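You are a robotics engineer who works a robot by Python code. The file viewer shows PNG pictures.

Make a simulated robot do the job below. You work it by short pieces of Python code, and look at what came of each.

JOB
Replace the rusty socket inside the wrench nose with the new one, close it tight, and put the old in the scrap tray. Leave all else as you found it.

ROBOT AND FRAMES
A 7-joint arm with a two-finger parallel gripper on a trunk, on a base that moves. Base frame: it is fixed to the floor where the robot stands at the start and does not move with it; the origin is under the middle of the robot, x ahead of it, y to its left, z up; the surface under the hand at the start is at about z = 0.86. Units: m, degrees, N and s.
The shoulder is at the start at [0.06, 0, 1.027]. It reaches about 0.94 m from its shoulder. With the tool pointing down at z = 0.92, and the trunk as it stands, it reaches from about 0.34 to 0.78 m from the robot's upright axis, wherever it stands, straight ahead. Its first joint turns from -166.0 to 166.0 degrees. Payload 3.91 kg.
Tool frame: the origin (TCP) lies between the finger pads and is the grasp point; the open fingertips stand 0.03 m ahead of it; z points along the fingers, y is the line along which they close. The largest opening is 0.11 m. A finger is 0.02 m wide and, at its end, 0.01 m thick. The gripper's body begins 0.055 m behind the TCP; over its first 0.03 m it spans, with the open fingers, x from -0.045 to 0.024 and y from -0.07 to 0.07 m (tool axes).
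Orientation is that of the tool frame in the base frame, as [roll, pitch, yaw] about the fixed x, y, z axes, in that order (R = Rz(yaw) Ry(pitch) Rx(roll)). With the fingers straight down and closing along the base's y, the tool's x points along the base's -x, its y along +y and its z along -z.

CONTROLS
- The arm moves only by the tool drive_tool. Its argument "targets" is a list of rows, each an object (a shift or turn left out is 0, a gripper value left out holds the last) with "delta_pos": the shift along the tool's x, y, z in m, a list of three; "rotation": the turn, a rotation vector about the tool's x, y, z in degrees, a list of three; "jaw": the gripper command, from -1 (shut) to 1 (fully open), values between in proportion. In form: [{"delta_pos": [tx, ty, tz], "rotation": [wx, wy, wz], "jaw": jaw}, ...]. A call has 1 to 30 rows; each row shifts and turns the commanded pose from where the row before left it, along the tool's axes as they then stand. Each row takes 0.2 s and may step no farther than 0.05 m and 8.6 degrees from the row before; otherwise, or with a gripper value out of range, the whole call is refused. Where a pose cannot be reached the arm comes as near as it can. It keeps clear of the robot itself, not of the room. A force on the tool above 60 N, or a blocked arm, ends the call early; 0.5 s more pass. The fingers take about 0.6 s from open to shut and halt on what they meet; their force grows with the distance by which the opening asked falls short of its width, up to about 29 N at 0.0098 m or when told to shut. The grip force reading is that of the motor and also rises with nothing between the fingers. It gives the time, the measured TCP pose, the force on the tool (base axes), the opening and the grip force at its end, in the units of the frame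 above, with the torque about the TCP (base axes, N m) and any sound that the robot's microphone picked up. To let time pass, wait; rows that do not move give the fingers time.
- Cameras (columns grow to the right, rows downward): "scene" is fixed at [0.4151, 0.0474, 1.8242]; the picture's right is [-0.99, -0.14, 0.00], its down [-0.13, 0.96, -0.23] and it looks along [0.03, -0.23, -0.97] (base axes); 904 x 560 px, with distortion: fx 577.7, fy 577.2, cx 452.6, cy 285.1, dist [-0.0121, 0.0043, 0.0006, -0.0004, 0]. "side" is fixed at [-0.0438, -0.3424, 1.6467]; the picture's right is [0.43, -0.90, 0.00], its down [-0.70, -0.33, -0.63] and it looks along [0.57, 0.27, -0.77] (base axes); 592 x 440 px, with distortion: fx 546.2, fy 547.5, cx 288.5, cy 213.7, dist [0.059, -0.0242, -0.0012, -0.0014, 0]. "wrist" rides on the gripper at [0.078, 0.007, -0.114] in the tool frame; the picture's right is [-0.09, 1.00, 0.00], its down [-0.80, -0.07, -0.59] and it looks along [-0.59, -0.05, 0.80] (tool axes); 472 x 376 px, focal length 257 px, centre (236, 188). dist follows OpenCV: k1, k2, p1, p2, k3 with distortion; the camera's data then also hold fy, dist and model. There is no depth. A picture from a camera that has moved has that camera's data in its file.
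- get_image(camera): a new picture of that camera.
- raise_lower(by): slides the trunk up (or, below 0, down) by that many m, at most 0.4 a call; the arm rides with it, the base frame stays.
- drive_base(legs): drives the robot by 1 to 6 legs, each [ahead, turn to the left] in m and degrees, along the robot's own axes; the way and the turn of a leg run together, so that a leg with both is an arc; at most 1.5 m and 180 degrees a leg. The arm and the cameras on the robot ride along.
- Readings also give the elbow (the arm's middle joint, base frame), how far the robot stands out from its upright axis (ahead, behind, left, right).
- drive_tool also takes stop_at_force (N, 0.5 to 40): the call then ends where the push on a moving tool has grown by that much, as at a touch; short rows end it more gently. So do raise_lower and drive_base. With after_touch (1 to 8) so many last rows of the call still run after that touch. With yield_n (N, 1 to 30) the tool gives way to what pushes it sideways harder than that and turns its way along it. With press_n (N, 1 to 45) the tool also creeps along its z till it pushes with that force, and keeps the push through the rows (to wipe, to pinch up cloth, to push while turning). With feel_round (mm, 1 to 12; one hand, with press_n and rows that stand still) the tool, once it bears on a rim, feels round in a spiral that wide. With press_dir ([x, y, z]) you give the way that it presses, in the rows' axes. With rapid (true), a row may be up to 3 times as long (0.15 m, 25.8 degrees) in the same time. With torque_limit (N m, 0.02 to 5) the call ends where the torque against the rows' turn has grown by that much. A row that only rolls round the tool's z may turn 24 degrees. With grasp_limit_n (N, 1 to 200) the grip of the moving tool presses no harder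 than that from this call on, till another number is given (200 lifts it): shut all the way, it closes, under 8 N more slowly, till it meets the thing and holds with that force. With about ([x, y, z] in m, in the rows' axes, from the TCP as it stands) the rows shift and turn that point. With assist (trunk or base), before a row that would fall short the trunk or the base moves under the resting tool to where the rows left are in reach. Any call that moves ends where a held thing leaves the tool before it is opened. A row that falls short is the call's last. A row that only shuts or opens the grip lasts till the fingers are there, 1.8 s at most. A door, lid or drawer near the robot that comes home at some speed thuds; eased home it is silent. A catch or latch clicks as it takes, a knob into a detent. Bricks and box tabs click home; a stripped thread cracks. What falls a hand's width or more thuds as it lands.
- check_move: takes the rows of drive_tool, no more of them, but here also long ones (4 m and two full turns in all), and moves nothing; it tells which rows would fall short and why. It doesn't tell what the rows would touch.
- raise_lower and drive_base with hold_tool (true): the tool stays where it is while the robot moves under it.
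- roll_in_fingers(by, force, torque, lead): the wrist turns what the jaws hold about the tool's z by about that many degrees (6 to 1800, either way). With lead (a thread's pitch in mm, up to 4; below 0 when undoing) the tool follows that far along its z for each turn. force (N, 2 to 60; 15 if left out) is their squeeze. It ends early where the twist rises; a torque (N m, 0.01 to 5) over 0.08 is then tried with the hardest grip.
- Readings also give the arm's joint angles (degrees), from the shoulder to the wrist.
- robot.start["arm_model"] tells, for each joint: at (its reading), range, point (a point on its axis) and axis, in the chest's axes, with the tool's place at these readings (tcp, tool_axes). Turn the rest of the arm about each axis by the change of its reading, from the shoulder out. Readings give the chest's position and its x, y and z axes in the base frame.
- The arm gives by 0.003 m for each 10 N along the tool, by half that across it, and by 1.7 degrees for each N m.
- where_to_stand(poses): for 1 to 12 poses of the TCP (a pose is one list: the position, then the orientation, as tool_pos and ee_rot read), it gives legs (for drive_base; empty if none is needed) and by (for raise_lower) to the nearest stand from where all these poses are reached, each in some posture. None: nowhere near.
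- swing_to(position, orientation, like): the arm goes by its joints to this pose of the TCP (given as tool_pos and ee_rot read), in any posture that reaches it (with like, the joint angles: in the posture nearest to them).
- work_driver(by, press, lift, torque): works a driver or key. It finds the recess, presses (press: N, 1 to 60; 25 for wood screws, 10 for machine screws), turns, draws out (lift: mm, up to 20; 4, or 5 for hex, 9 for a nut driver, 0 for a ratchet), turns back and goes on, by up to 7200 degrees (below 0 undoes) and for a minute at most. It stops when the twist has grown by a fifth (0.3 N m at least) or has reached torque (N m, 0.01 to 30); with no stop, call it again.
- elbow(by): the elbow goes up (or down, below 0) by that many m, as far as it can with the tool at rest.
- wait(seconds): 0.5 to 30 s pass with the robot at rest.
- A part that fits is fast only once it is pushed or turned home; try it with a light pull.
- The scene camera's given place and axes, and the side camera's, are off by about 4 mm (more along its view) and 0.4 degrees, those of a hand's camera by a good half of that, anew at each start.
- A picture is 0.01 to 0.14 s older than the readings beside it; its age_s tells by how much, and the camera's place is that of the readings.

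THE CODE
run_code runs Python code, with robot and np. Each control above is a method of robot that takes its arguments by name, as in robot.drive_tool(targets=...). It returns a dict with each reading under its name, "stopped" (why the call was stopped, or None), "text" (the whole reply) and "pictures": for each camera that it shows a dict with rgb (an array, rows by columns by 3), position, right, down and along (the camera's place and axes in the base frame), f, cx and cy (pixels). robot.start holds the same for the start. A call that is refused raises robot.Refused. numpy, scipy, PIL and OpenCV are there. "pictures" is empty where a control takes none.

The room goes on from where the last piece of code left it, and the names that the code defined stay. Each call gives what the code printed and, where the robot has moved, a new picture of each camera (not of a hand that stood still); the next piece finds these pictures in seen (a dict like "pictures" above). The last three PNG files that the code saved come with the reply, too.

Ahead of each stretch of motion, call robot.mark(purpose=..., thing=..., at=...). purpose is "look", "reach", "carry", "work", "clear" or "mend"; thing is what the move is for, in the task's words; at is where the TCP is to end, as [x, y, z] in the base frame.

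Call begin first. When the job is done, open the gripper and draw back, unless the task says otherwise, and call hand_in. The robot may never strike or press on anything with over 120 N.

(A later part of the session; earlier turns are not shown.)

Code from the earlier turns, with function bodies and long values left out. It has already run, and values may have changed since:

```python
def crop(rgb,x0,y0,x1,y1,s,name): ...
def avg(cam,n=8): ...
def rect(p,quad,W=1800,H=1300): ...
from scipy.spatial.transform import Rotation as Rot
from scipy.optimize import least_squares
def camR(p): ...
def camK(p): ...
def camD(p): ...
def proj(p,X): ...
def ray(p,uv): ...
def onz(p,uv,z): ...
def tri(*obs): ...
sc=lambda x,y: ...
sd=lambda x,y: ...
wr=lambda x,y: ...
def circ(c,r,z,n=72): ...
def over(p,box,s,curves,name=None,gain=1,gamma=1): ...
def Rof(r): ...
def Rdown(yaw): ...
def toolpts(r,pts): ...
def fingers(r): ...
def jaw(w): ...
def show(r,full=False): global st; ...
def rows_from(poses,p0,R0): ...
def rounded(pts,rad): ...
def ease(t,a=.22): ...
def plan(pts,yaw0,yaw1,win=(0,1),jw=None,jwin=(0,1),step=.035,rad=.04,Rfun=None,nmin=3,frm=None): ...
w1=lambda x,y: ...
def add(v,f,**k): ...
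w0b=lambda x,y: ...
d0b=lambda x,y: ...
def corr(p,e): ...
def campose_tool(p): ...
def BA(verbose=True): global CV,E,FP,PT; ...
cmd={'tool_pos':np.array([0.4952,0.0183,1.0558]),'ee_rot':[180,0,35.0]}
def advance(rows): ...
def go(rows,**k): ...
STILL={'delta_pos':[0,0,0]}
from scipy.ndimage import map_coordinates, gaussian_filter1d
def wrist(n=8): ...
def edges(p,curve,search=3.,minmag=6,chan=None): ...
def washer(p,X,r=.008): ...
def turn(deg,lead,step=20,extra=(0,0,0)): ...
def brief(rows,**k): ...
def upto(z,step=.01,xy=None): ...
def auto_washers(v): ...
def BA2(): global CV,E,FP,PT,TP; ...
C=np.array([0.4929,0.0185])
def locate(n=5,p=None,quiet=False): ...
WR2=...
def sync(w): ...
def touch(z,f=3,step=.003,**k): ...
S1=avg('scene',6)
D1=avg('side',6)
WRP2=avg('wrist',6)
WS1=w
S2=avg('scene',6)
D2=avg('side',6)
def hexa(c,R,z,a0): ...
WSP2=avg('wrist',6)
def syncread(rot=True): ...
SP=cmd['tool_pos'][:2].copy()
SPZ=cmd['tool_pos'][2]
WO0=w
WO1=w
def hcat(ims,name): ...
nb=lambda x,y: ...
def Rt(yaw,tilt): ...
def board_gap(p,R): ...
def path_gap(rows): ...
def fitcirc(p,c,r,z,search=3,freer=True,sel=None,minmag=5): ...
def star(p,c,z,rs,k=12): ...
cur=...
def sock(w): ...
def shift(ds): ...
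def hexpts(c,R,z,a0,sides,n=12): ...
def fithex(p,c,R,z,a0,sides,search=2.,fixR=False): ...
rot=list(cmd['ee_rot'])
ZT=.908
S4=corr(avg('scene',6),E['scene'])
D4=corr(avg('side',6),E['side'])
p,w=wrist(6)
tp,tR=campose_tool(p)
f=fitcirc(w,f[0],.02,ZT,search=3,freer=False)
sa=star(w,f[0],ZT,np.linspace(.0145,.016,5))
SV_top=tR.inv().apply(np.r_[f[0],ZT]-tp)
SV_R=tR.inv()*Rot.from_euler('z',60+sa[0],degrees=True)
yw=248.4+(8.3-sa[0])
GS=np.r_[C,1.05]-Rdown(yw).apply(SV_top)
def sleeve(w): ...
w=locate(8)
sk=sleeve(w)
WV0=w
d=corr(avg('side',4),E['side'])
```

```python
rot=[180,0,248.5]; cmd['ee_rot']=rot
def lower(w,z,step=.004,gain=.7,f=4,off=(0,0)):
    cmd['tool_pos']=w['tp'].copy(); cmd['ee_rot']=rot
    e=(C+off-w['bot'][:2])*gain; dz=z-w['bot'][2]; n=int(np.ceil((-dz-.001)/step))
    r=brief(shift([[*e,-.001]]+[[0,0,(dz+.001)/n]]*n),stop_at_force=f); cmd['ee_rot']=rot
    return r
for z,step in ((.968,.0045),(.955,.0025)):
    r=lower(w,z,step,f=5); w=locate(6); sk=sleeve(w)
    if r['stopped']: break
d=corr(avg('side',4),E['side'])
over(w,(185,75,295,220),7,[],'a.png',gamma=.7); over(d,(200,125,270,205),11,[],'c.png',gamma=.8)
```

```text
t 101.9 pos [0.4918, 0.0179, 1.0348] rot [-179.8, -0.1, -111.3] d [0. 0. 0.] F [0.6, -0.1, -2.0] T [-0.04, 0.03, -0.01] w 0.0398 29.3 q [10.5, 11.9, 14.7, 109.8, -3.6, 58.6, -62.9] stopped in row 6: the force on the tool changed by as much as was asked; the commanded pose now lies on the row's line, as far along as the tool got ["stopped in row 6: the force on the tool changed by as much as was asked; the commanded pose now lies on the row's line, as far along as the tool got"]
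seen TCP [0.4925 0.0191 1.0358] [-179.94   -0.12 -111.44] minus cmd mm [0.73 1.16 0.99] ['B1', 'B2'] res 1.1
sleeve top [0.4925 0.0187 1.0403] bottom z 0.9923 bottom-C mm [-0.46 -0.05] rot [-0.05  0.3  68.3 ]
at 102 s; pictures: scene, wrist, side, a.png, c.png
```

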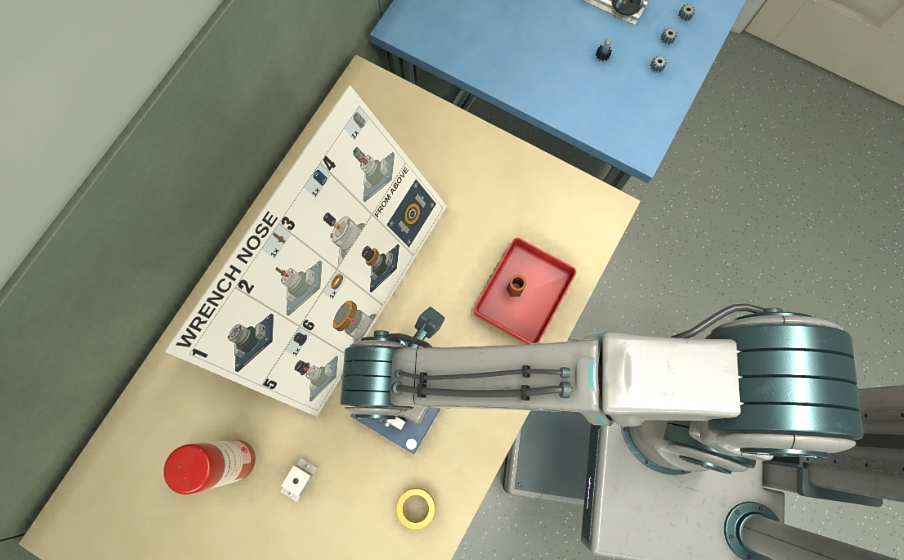

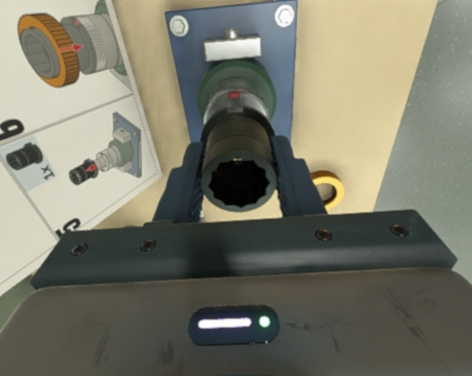

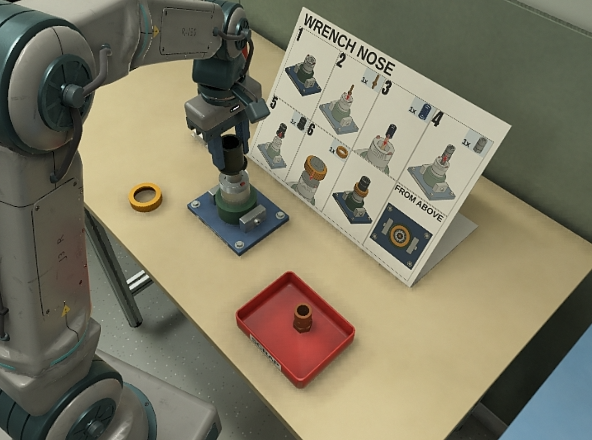

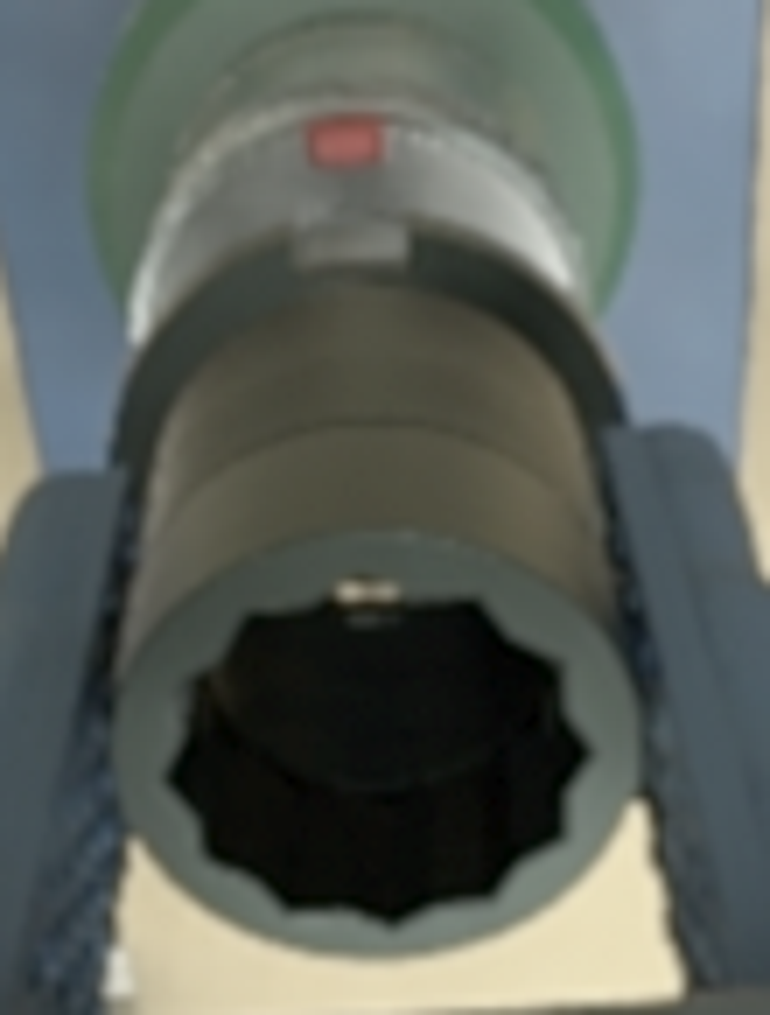

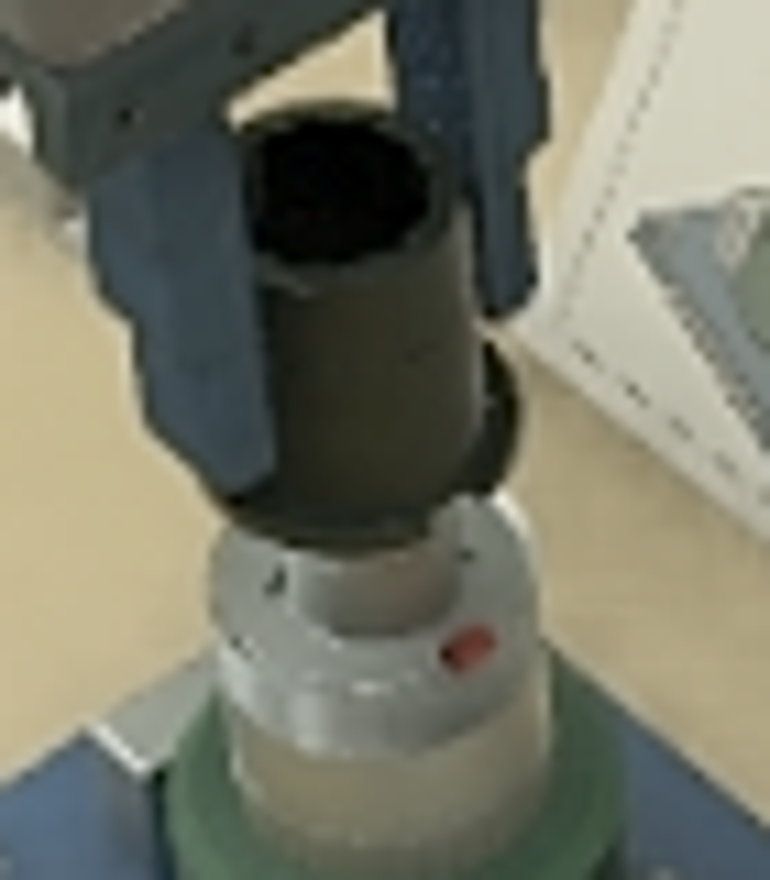

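```python
def blob(p,c,z,r,dark=True):
    g=np.linspace(-r,r,81); X,Y=np.meshgrid(g,g); P=np.c_[X.ravel()+c[0],Y.ravel()+c[1],np.full(X.size,z)]
    uv=proj(p,P)-.5; v=map_coordinates(p['rgbf'].mean(2),[uv[:,1],uv[:,0]],order=1).reshape(X.shape); R=np.hypot(X,Y)
    hi=np.median(v[(R>.0105)&(R<.012)]); lo=np.median(v[(R>.005)&(R<.0065)])
    m=np.clip(((hi-v)/(hi-lo)-.25)*2,0,1)*(R<r); m[R<.006]=1
    return np.round(np.array([(m*X).sum(),(m*Y).sum()])/m.sum()*1e3,2)
print('scene new',blob(S4,C,.992,.0115),'old',blob(corr(S2,E['scene']),C,.992,.0115))
print('side new',blob(D4,C,.992,.0115),'old',blob(corr(D2,E['side']),C,.992,.0115))
print('old by wrist',(fitcirc(WO1,C,.013,.992)[0]-C)*1e3,(fitcirc(WO0,C,.013,.992)[0]-C)*1e3)
for W_ in (WV0,w):
    f=fitcirc(W_,W_['top'],.02,W_['top'][2],freer=False); print('top',(f[0]-C)*1e3,f[1:])
    f=fitcirc(W_,W_['bot'],.025,W_['bot'][2],search=1.5,freer=False,sel=lambda a:(np.abs(a-248)<75)&(np.abs(a-248)>18)); print('flange',(f[0]-C)*1e3,f[1:])
```

```text
scene new [ 0.18 -0.56] old [0.53 0.05]
side new [-0.67 -0.55] old [0.02 0.25]
old by wrist [-0.0577 -0.2397] [ 0.0643 -0.1342]
top [0.0642 0.2674] (0.02, np.float64(0.20839712465623825), 64)
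flange [-0.033  -0.1467] (0.025, np.float64(0.3780867241480515), 22)
top [-0.4923  0.0882] (0.02, np.float64(0.2401517292353888), 65)
flange [-0.5723 -0.0709] (0.025, np.float64(0.39930909542192283), 22)
at 102 s; pictures: none, as the robot has not moved
```

```python
cmd['tool_pos']=w['tp'].copy(); cmd['ee_rot']=rot
r=brief(shift([[0,-.0009,0],[0,0,-.001]]+[[0,0,-.003]]*2+[[.0001,.00015,-.0043]]*4),stop_at_force=5); cmd['ee_rot']=rot
w=locate(6); sk=sleeve(w)
if not r['stopped']:
    r=lower(w,.955,.0025,f=5); w=locate(6); sk=sleeve(w)
d=corr(avg('side',4),E['side'])
over(w,(185,75,295,220),7,[],'a.png',gamma=.7); over(d,(200,125,270,205),11,[],'c.png',gamma=.8)
```

```text
t 103.9 pos [0.4928, 0.0185, 1.0101] rot [-179.9, -0.1, -111.3] d [-0.1 -0.3 -1.5] F [-0.5, 0.1, -2.1] T [-0.02, 0.0, 0.02] w 0.0398 28.9 q [10.2, 13.8, 14.5, 112.0, -4.3, 54.6, -62.3]  []
seen TCP [0.4929 0.0193 1.0097] [-179.91   -0.12 -111.39] minus cmd mm [-0.08  0.55 -1.85] ['B1', 'B2'] res 1.6
sleeve top [0.4928 0.019  1.0143] bottom z 0.9663 bottom-C mm [-0.12  0.19] rot [-0.08  0.3  68.35]
t 105.7 pos [0.4923, 0.0175, 1.0041] rot [-179.9, 0.0, -111.3] d [0. 0. 0.] F [-0.3, -0.1, -2.4] T [0.0, 0.01, -0.01] w 0.0398 28.8 q [10.1, 14.2, 14.4, 112.4, -4.5, 53.7, -62.2] stopped in row 6: the force on the tool changed by as much as was asked; the commanded pose now lies on the row's line, as far along as the tool got ["stopped in row 6: the force on the tool changed by as much as was asked; the commanded pose now lies on the row's line, as far along as the tool got"]
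seen TCP [0.4925 0.0194 1.0044] [-179.83   -0.06 -111.41] minus cmd mm [0.16 1.89 0.25] ['B1', 'B2'] res 0.8
sleeve top [0.4924 0.019  1.0089] bottom z 0.9609 bottom-C mm [-0.44  0.29] rot [-0.17  0.24 68.33]
at 106 s; pictures: scene, wrist, side, a.png, c.png
```

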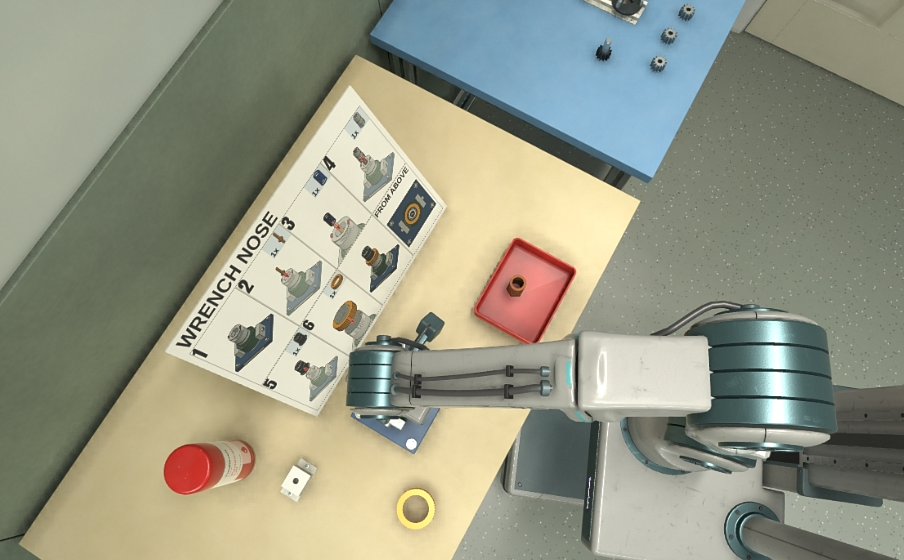

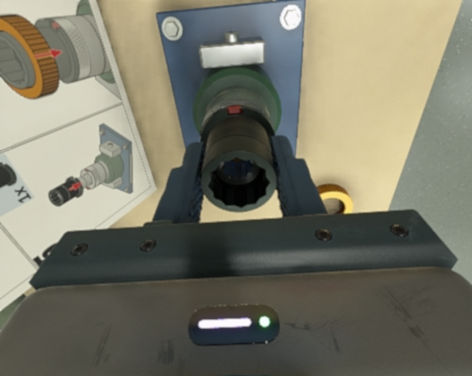

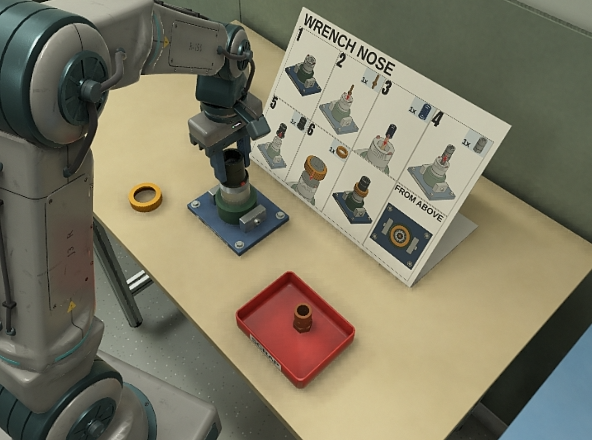

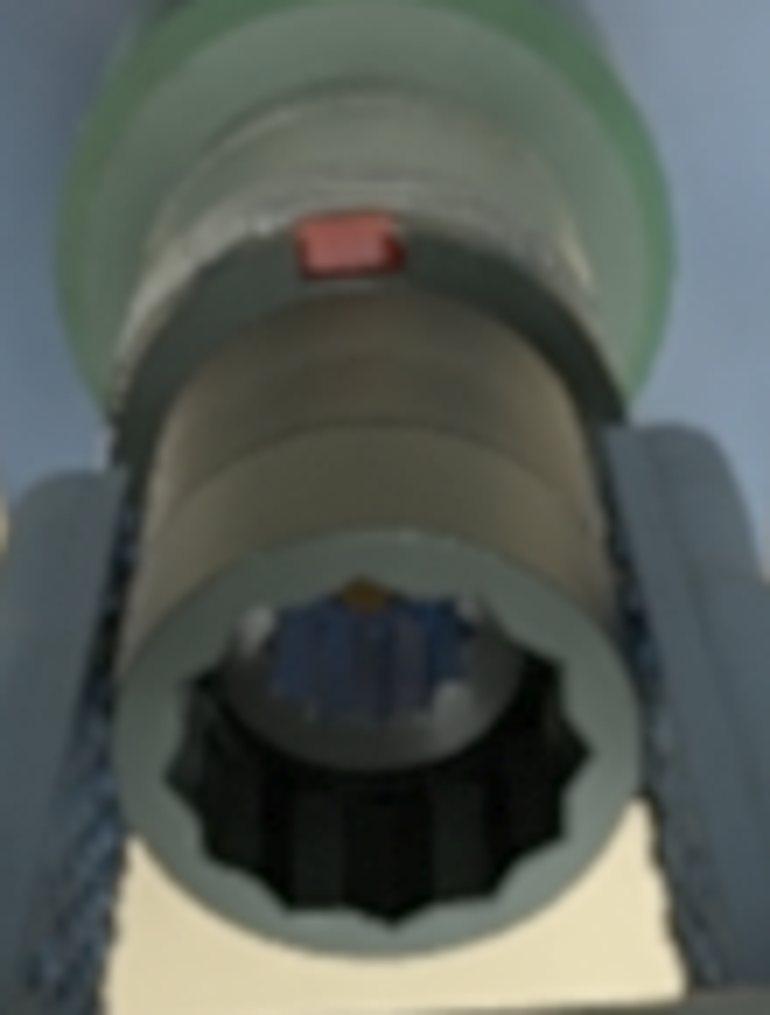

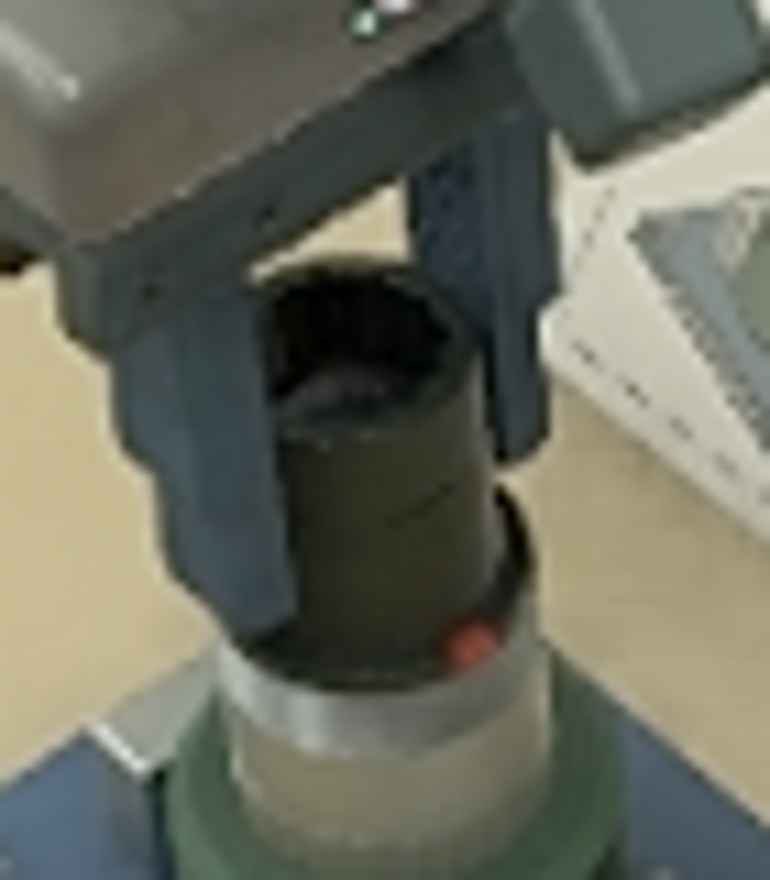

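```python
cmd['tool_pos']=w['tp'].copy(); cmd['ee_rot']=rot
robot.mark(purpose='clear',thing='outer sleeve of the wrench nose',at=[*C,1.06])
r=brief(shift([[.0003,-.0002,-.001]])+[{'jaw':jaw(.06)}])
w=locate(6); WV5=w; cmd['tool_pos']=w['tp'].copy()
for W_ in (WS1,w): f=fitcirc(W_,C,.02,1.008); print('sleeve',(f[0]-C)*1e3,f[1:])
RP=np.array([.4496,.1908]); fr=fitcirc(corr(WRP2,E['wrist']),RP,.0205,.876); print('ring park',fr,campose_tool(WRP2)[0])
robot.mark(purpose='reach',thing='ring nut of the wrench nose',at=[*RP,.8915])
r=brief(plan([[*cmd['tool_pos'][:2],1.085],[*RP,1.04],[*RP,.925]],248.5,235,rad=.05,frm=cmd,step=.04,win=(.15,.85),jw=(.06,.08),jwin=(.2,.7)))
p,w=wrist(6); tp,tR=campose_tool(p); f=fitcirc(w,RP,.0205,.876,search=4); print(tp,tR.as_euler('xyz',degrees=True),f)
over(w,(175,70,305,190),7,[circ(f[0],f[1],.876),circ(f[0],.03,.876),circ(f[0],.03,.86)],'a.png',gamma=.8)
S5=corr(avg('scene',6),E['scene']); D5=corr(avg('side',6),E['side'])
hcat([over(corr(D1,E['side']),(205,140,265,210),11,[],gamma=.8),over(D5,(205,140,265,210),11,[],gamma=.8)],'h2.png')
hcat([over(corr(S1,E['scene']),(375,365,430,420),12,[]),over(S5,(375,365,430,420),12,[])],'h3.png')
```

```text
t 106.3 pos [0.4931, 0.0165, 1.0037] rot [-179.9, 0.0, -111.3] d [ 0.3 -2.7  0.3] F [0.4, -0.3, 0.3] T [0.02, 0.01, -0.01] w 0.06 0.0 q [10.2, 14.4, 14.4, 112.5, -4.5, 53.6, -62.2]  []
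seen TCP [0.4928 0.0186 1.0034] [-179.85   -0.1  -111.39] minus cmd mm [ 0.06 -0.63  0.06] ['B1', 'B2', 'B3', 'B4'] res 2.1
sleeve [0.2    0.6685] (np.float64(0.020125225724251187), np.float64(0.09870722328065898), 69)
sleeve [-0.159   1.0633] (np.float64(0.020031047230637186), np.float64(0.11645334093614616), 70)
ring park (array([0.4504, 0.1891]), np.float64(0.020369632534938863), np.float64(0.08899164630861547), 73) [0.4511 0.1893 0.8897]
t 109.0 pos [0.4492, 0.1912, 0.9256] rot [-180.0, -0.1, -124.7] d [-0.4  0.4  0.6] F [0.0, -0.2, 0.5] T [0.0, 0.01, -0.01] w 0.08 0.1 q [-10.0, 22.2, 19.2, 117.2, -10.8, 42.3, -19.4]  []
[0.4492 0.1919 0.9253] [ 179.967    -0.112  -124.8663] (array([0.4494, 0.1899]), np.float64(0.02038725841011475), np.float64(0.004081631230368726), 73)
at 109 s; pictures: scene, wrist, side, a.png, h2.png, h3.png
```

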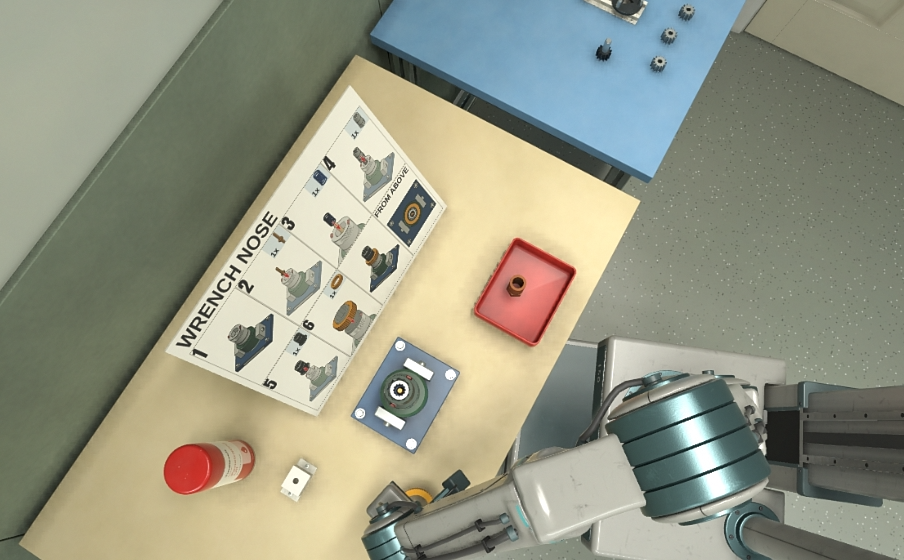

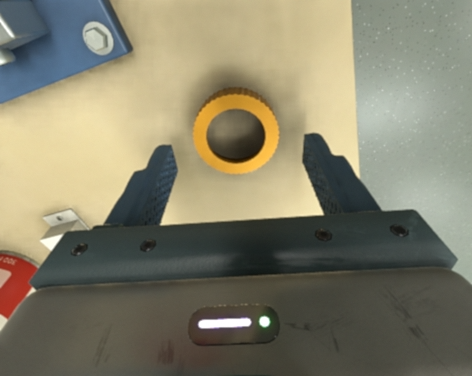

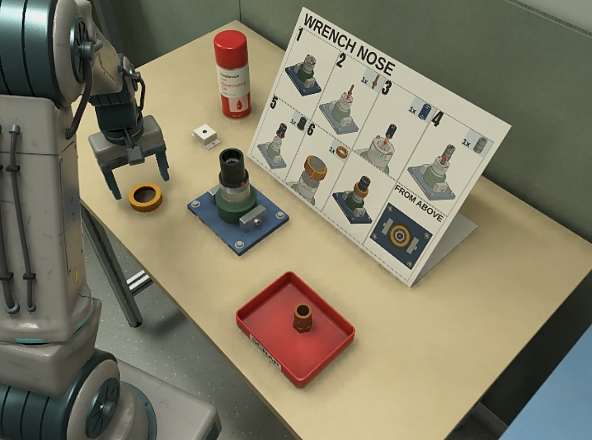

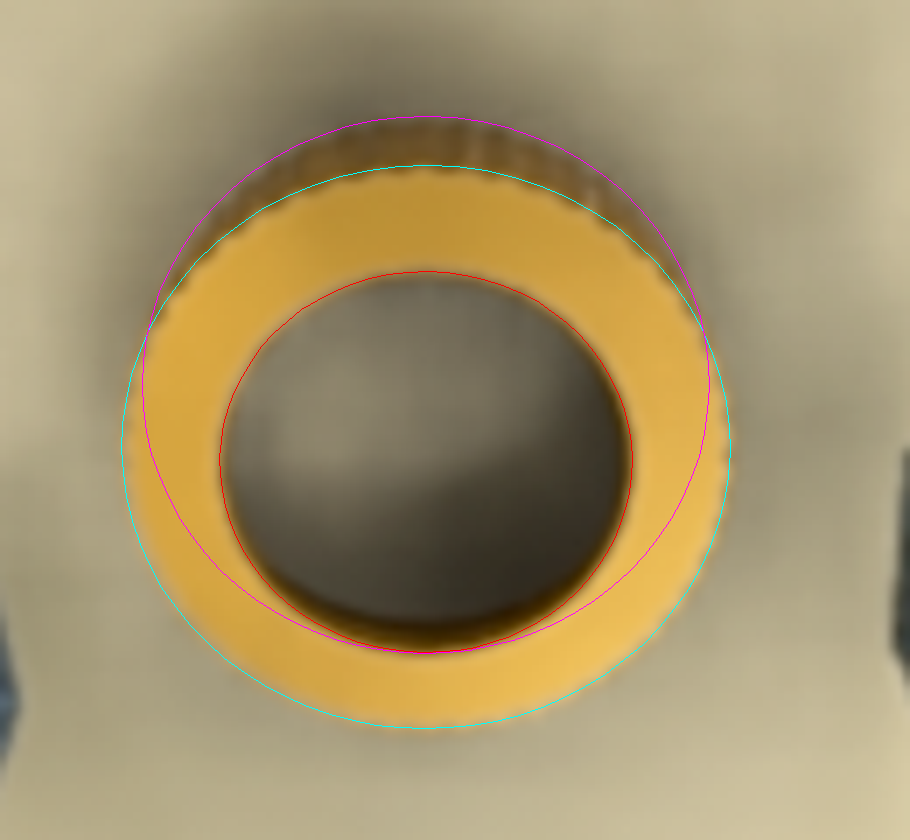

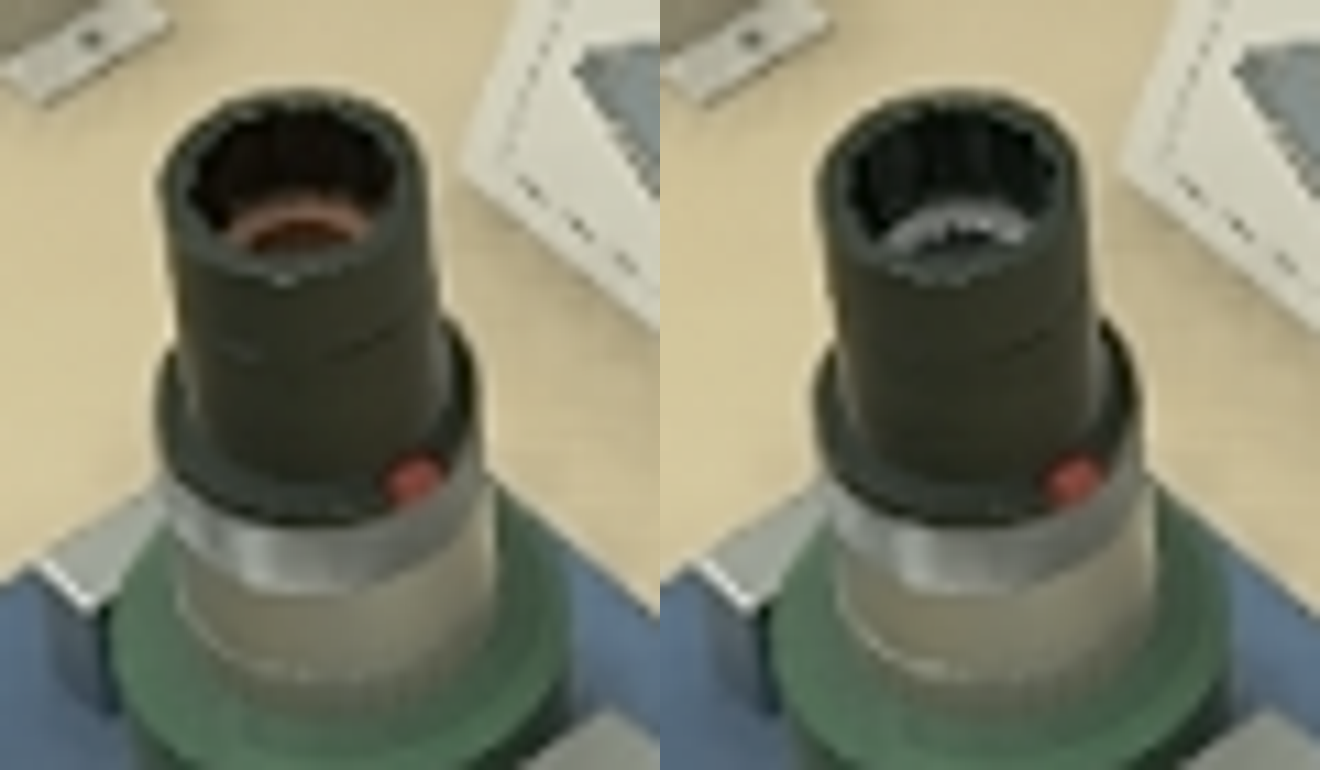

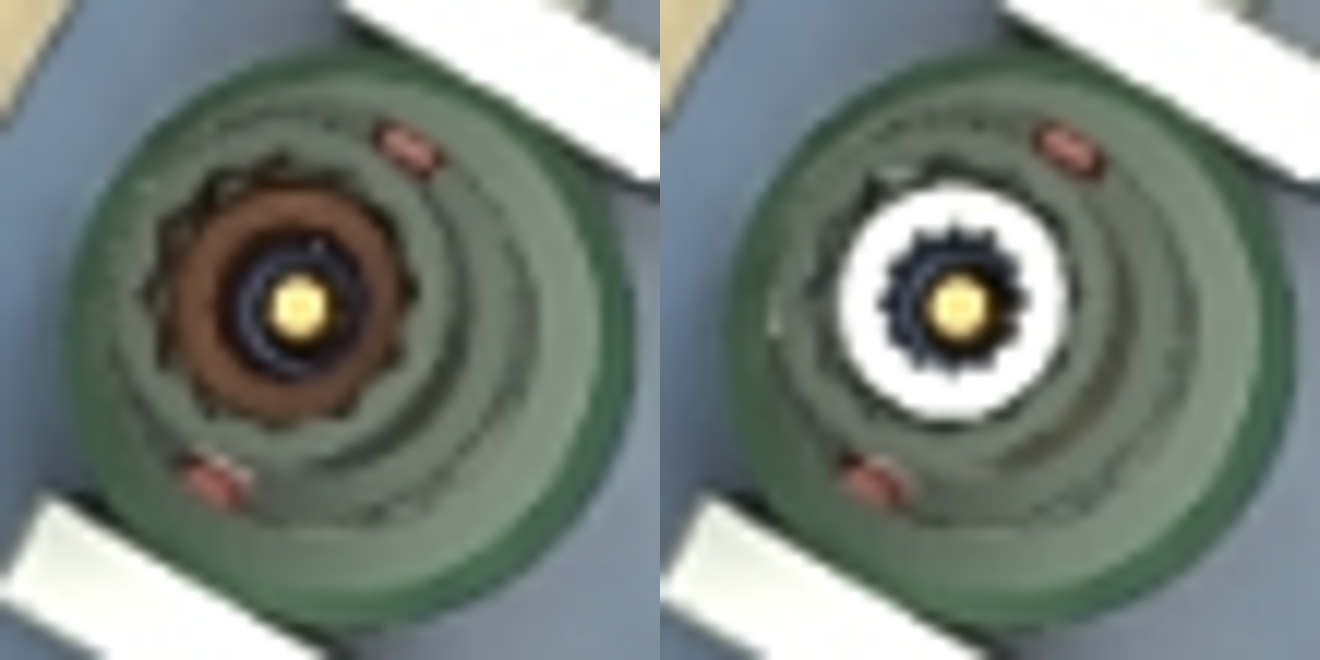

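```python
cmd['tool_pos']=tp.copy(); cmd['ee_rot']=[180,-.08,235.1]
r=brief(plan([[*f[0],.912],[*f[0],.8917]],235,235,rad=.01,frm=cmd,step=.012))
p,w=wrist(5); tp,tR=campose_tool(p); f=fitcirc(w,f[0],.0204,.876,search=4); d=tR.inv().apply(np.r_[f[0],.868]-tp); print('axis in tool',d*1e3,f)
r=brief([{'delta_pos':[float(d[0]*.7),float(d[1]*.8),0],'jaw':jaw(.067)},{'jaw':-1},STILL])
p,w=wrist(6); tp,tR=campose_tool(p)
def fit3(p,c,r,z):
    x=np.r_[c[:2],z]
    for it in range(3):
        i,q,n=edges(p,circ(x,r,x[2]),3 if it==0 else 1.5,5)
        s=least_squares(lambda x:np.sum((proj(p,circ(x,r,x[2]))[i]-q)*n,1),x,x_scale=.001,loss='soft_l1',f_scale=.2); x=s.x
    return x
X=fit3(w,f[0],.02038,.876); RG_top=tR.inv().apply(X-tp); RG_R=tR.inv(); print(X,tp,'ring top in tool',RG_top*1e3,tR.as_euler('xyz',degrees=True))
X=fit3(WR2,WR2['tp'],.02038,WR2['tp'][2]-.014); print('as taken off',WR2['tR'].inv().apply(X-WR2['tp'])*1e3)
cmd['tool_pos']=tp.copy(); GR=np.r_[C,1.032]-Rdown(245).apply(RG_top)
robot.mark(purpose='carry',thing='ring nut of the wrench nose',at=[*C,.988])
r=brief(plan([[*tp[:2],1.075],[*GR[:2],1.075],GR],235,245,rad=.06,frm=cmd,step=.038))
def ring(w):
    top=w['tp']+w['tR'].apply(RG_top); R=w['tR']*RG_R; w['bot']=top; w['top']=top
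    print('ring top z',round(top[2],4),'top-C mm',np.round((top[:2]-C)*1e3,2),'rot',np.round(R.as_euler('xyz',degrees=True),2))
    return [top+R.apply(x) for x in (circ([0,0],.0204,0),circ([0,0],.03,-.016))]
w=locate(8); sk=ring(w)
d=corr(avg('side',4),E['side'])
over(w,(175,65,305,220),7,sk+[circ(C,.02,1.008)],'a.png',gamma=.7); over(d,(200,115,270,205),11,sk+[circ(C,.02,1.008)],'c.png',gamma=.8)
```

```text
t 110.2 pos [0.4494, 0.1874, 0.891] rot [-179.9, 0.1, -125.1] d [-0.  -2.5 -0.7] F [0.4, 0.1, 0.2] T [-0.02, -0.03, 0.0] w 0.08 0.1 q [-11.0, 25.8, 17.7, 118.8, -12.7, 37.2, -17.6]  []
axis in tool [-0.5071  0.8604 22.543 ] (array([0.4499, 0.1891]), np.float64(0.0203207922214788), np.float64(0.09447850976690012), 73)
t 111.4 pos [0.4492, 0.1879, 0.8905] rot [180.0, 0.1, -125.1] d [ 0.1 -2.6 -1.2] F [0.17, -0.19, -0.07] T [0.02, -0.01, -0.01] w 0.0579 28.6 q [-11.0, 25.9, 17.7, 118.7, -12.7, 37.2, -17.6]  []
[0.4507 0.1893 0.8757] [0.4502 0.1888 0.89  ] ring top in tool [-0.7553 -0.1175 14.2633] [-179.9469   -0.0717 -125.2041]
as taken off [ 0.1549 -0.127  12.5103]
t 114.5 pos [0.4906, 0.0177, 1.0453] rot [179.7, 0.0, -114.8] d [-1.9 -0.2 -1. ] F [0.1, 0.0, -0.1] T [-0.03, 0.02, 0.0] w 0.0579 28.4 q [9.7, 11.2, 13.6, 108.9, -2.8, 60.5, -60.2]  []
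seen TCP [0.4909 0.0188 1.0462] [ 179.72    0.01 -114.86] minus cmd mm [-1.58  0.96 -0.02] ['B1', 'B2'] res 1.2
ring top z 1.032 top-C mm [-1.65  0.99] rot [ 0.26  0.23 10.35]
at 114 s; pictures: scene, wrist, side, a.png, c.png
```

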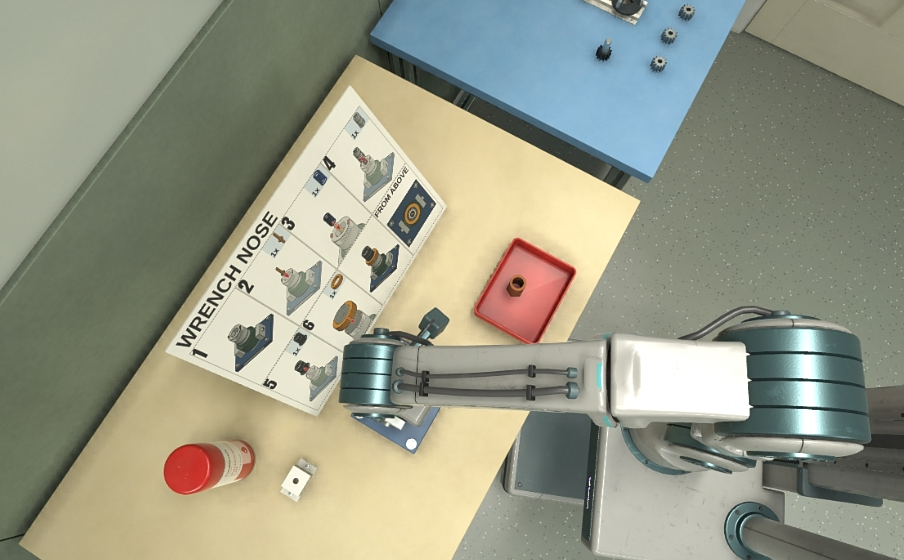

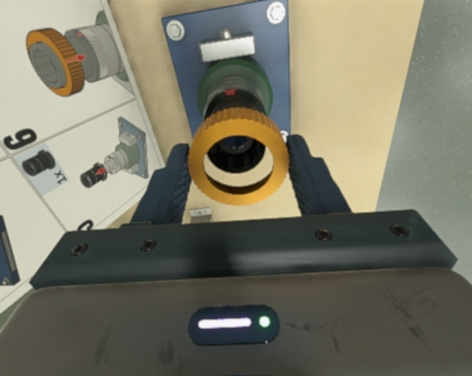

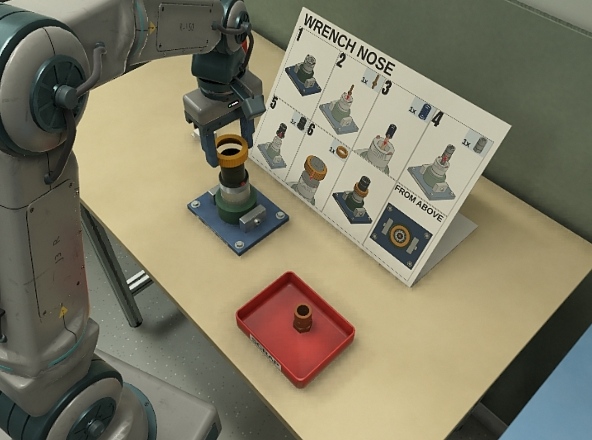

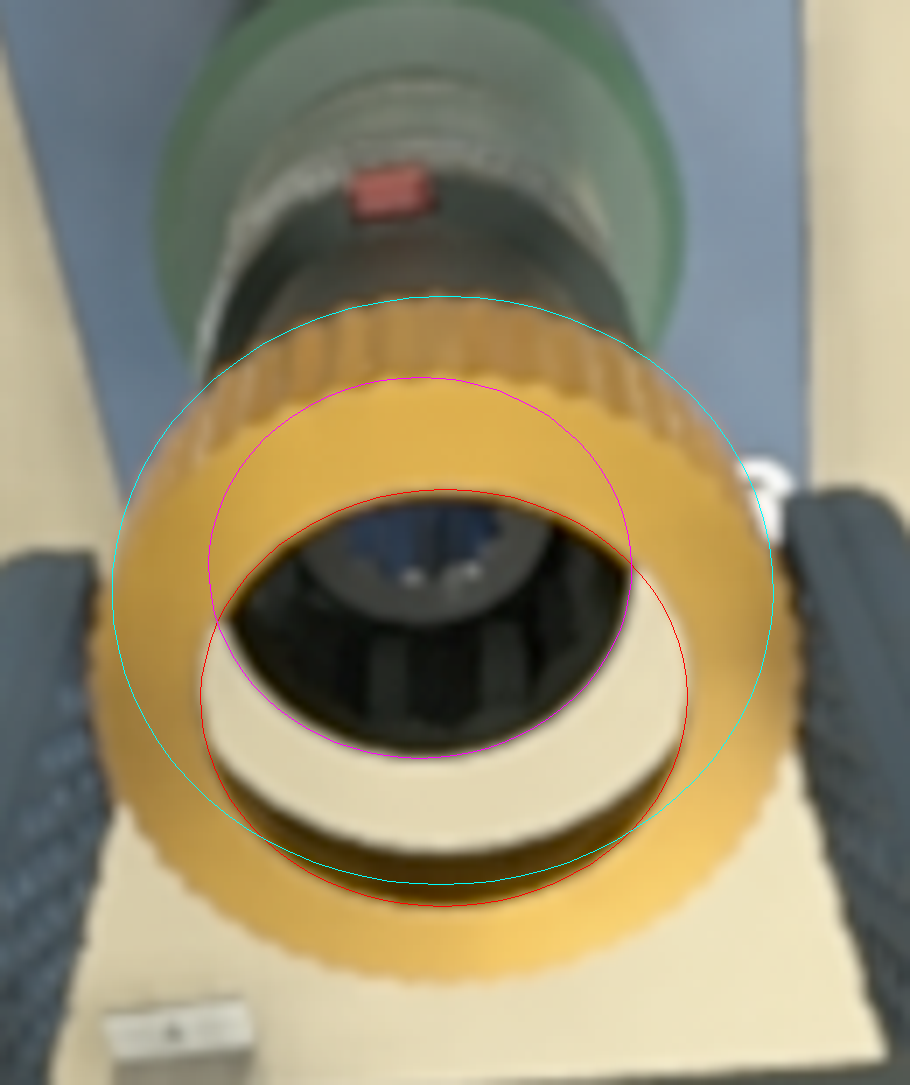

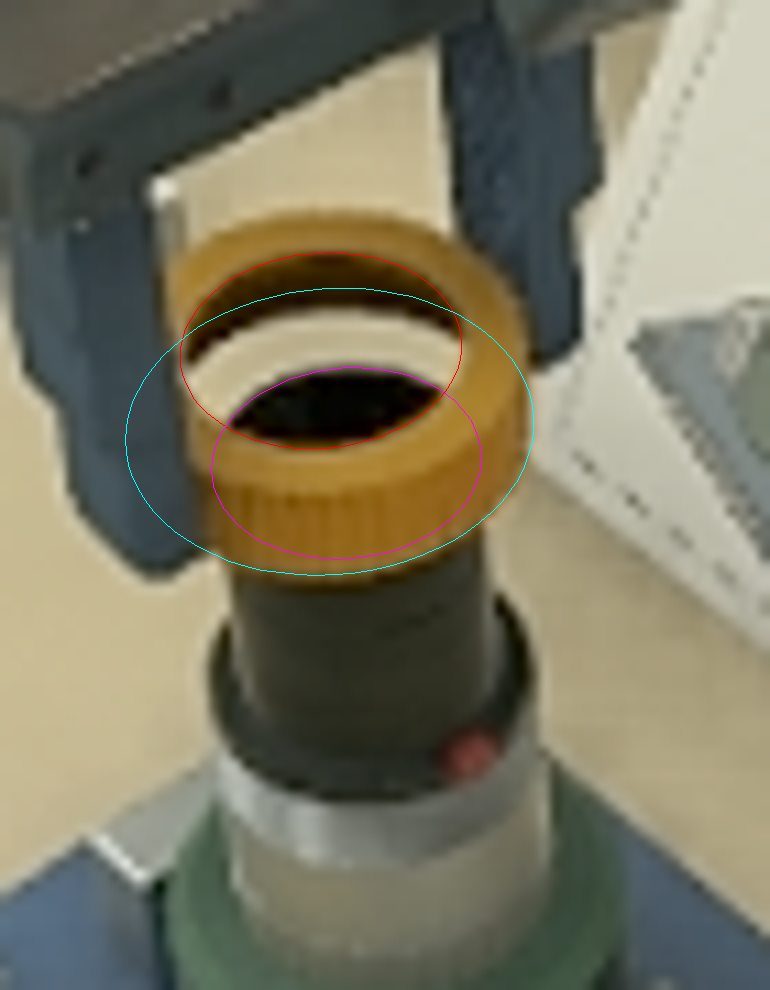

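```python
rot=[180,0,245.1]; OFF=np.array([-.0001,.0003])
cmd['tool_pos']=w['tp'].copy(); cmd['ee_rot']=[179.8,0,245.1]
tgt=np.r_[w['tp'][:2]+(C+OFF-w['top'][:2])*.85,w['tp'][2]+1.0145-w['top'][2]]
r=brief(plan([np.r_[tgt[:2],tgt[2]+.009],tgt],245.1,245.1,rad=.004,frm=cmd,step=.006))
w=locate(8); sk=ring(w)
f=fitcirc(w,C,.02,1.008,search=1.5,freer=False,sel=lambda a:np.abs(a-65)<60); print('sleeve',(f[0]-C)*1e3,f[1:])
over(w,(185,105,295,215),8,[],'a.png',gamma=.7);over(w,(185,105,295,215),8,sk+[circ(C+OFF,.02,1.008)],'b.png',gamma=.7)
```

```text
t 115.6 pos [0.4909, 0.017, 1.0302] rot [-179.8, 0.2, -114.7] d [-1.3 -1.2  1.4] F [0.9, 0.1, 0.0] T [0.01, -0.02, 0.01] w 0.0579 28.7 q [9.7, 12.1, 13.5, 110.7, -3.1, 57.2, -60.0]  []
seen TCP [0.4916 0.0183 1.0287] [-179.8     0.23 -114.91] minus cmd mm [-0.65  0.05 -0.09] ['B1', 'B2'] res 0.9
ring top z 1.0144 top-C mm [-0.85  0.45] rot [ 0.16 -0.29 10.3 ]
sleeve [-0.1648  0.9627] (0.02, np.float64(0.09251687908040607), 20)
at 116 s; pictures: scene, wrist, side, a.png, b.png
```

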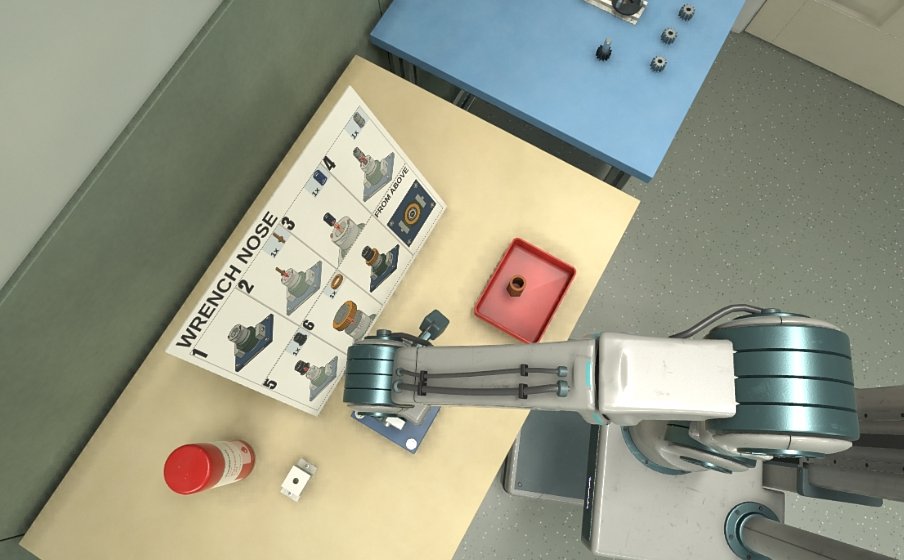

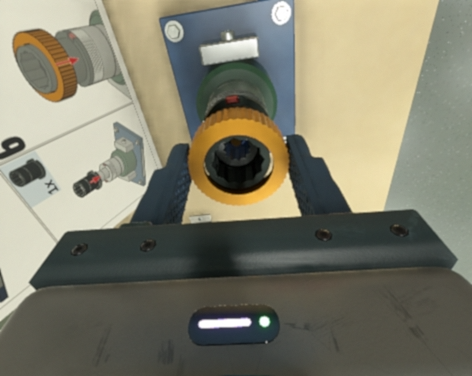

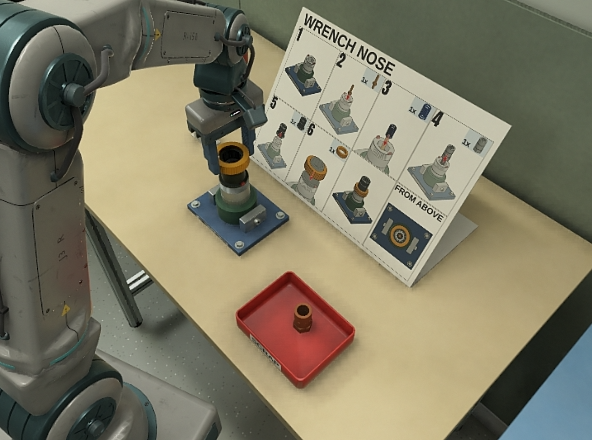

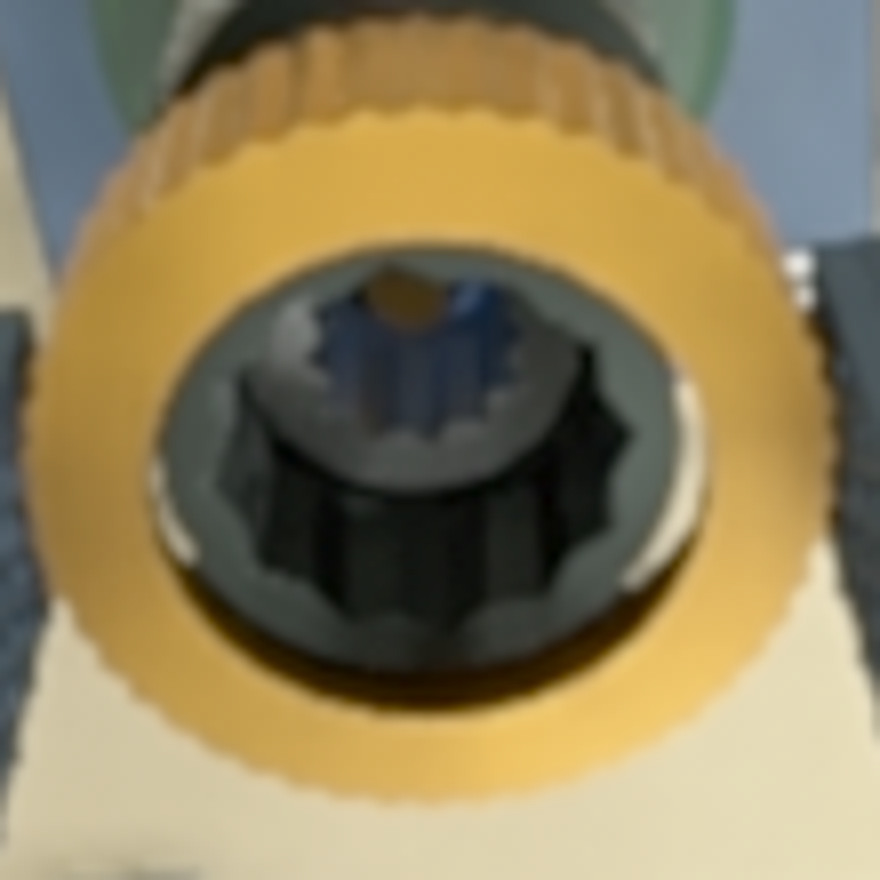

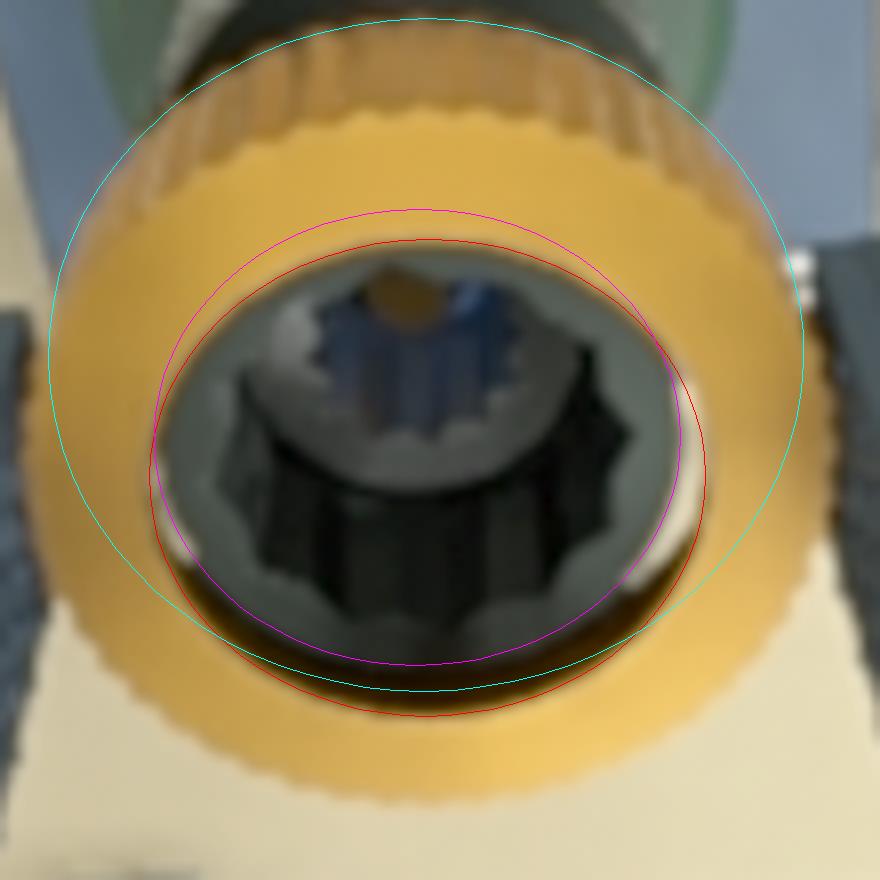

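```python
cmd['tool_pos']=w['tp'].copy(); cmd['ee_rot']=rot
r=brief(shift([[.0006,.0002,-.0005]]+[[0,0,-.002]]*2+[[0,0,-.004]]*2),stop_at_force=4); cmd['ee_rot']=rot
w=locate(6); sk=ring(w)
if not r['stopped']:
    r=lower(w,.983,.0045,f=4,off=(0,.0002)); w=locate(6); sk=ring(w)
    if not r['stopped']:
        r=lower(w,.967,.0025,f=4,off=(0,.0002)); w=locate(6); sk=ring(w)
d=corr(avg('side',4),E['side'])
over(w,(175,75,305,220),7,[],'a.png',gamma=.7); over(d,(200,125,270,205),11,[],'c.png',gamma=.8)
```

```text
t 117.0 pos [0.4922, 0.0188, 1.0191] rot [-179.8, 0.2, -114.7] d [0.  0.3 2.9] F [-0.3, -0.2, -0.2] T [0.0, -0.02, 0.01] w 0.0579 28.8 q [9.5, 13.1, 13.4, 111.5, -3.4, 55.5, -59.6]  []
seen TCP [0.4929 0.0193 1.0178] [-179.74    0.17 -115.01] minus cmd mm [0.72 0.78 1.67] ['B1', 'B2'] res 0.9
ring top z 1.0036 top-C mm [0.48 1.41] rot [ 0.08 -0.31 10.19]
t 118.6 pos [0.4935, 0.0164, 0.9981] rot [-179.9, 0.2, -114.7] d [ 1.  -2.   0.8] F [-1.4, 0.7, 0.1] T [0.02, 0.06, 0.01] w 0.0579 29.2 q [9.5, 14.8, 13.2, 112.8, -3.9, 52.6, -59.5]  []
seen TCP [0.4943 0.0169 0.9978] [-179.88    0.25 -114.99] minus cmd mm [ 1.79 -1.56  0.55] ['B1', 'B2'] res 1.1
ring top z 0.9836 top-C mm [ 1.91 -0.97] rot [ 0.23 -0.24 10.21]
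t 119.9 pos [0.4936, 0.0165, 0.9954] rot [-179.8, 0.2, -114.7] d [0. 0. 0.] F [0.3, 0.3, -0.5] T [0.01, 0.0, 0.02] w 0.0579 29.2 q [9.2, 14.9, 13.2, 113.2, -4.0, 52.1, -59.2] stopped in row 4: the force on the tool changed by as much as was asked; the commanded pose now lies on the row's line, as far along as the tool got ["stopped in row 4: the force on the tool changed by as much as was asked; the commanded pose now lies on the row's line, as far along as the tool got"]
seen TCP [0.4932 0.0186 0.9954] [-179.82    0.4  -115.  ] minus cmd mm [-0.38  2.05 -0.01] ['B1', 'B2'] res 1.0
ring top z 0.9811 top-C mm [0.83 0.76] rot [ 0.31 -0.38 10.2 ]
at 120 s; pictures: scene, wrist, side, a.png, c.png
```

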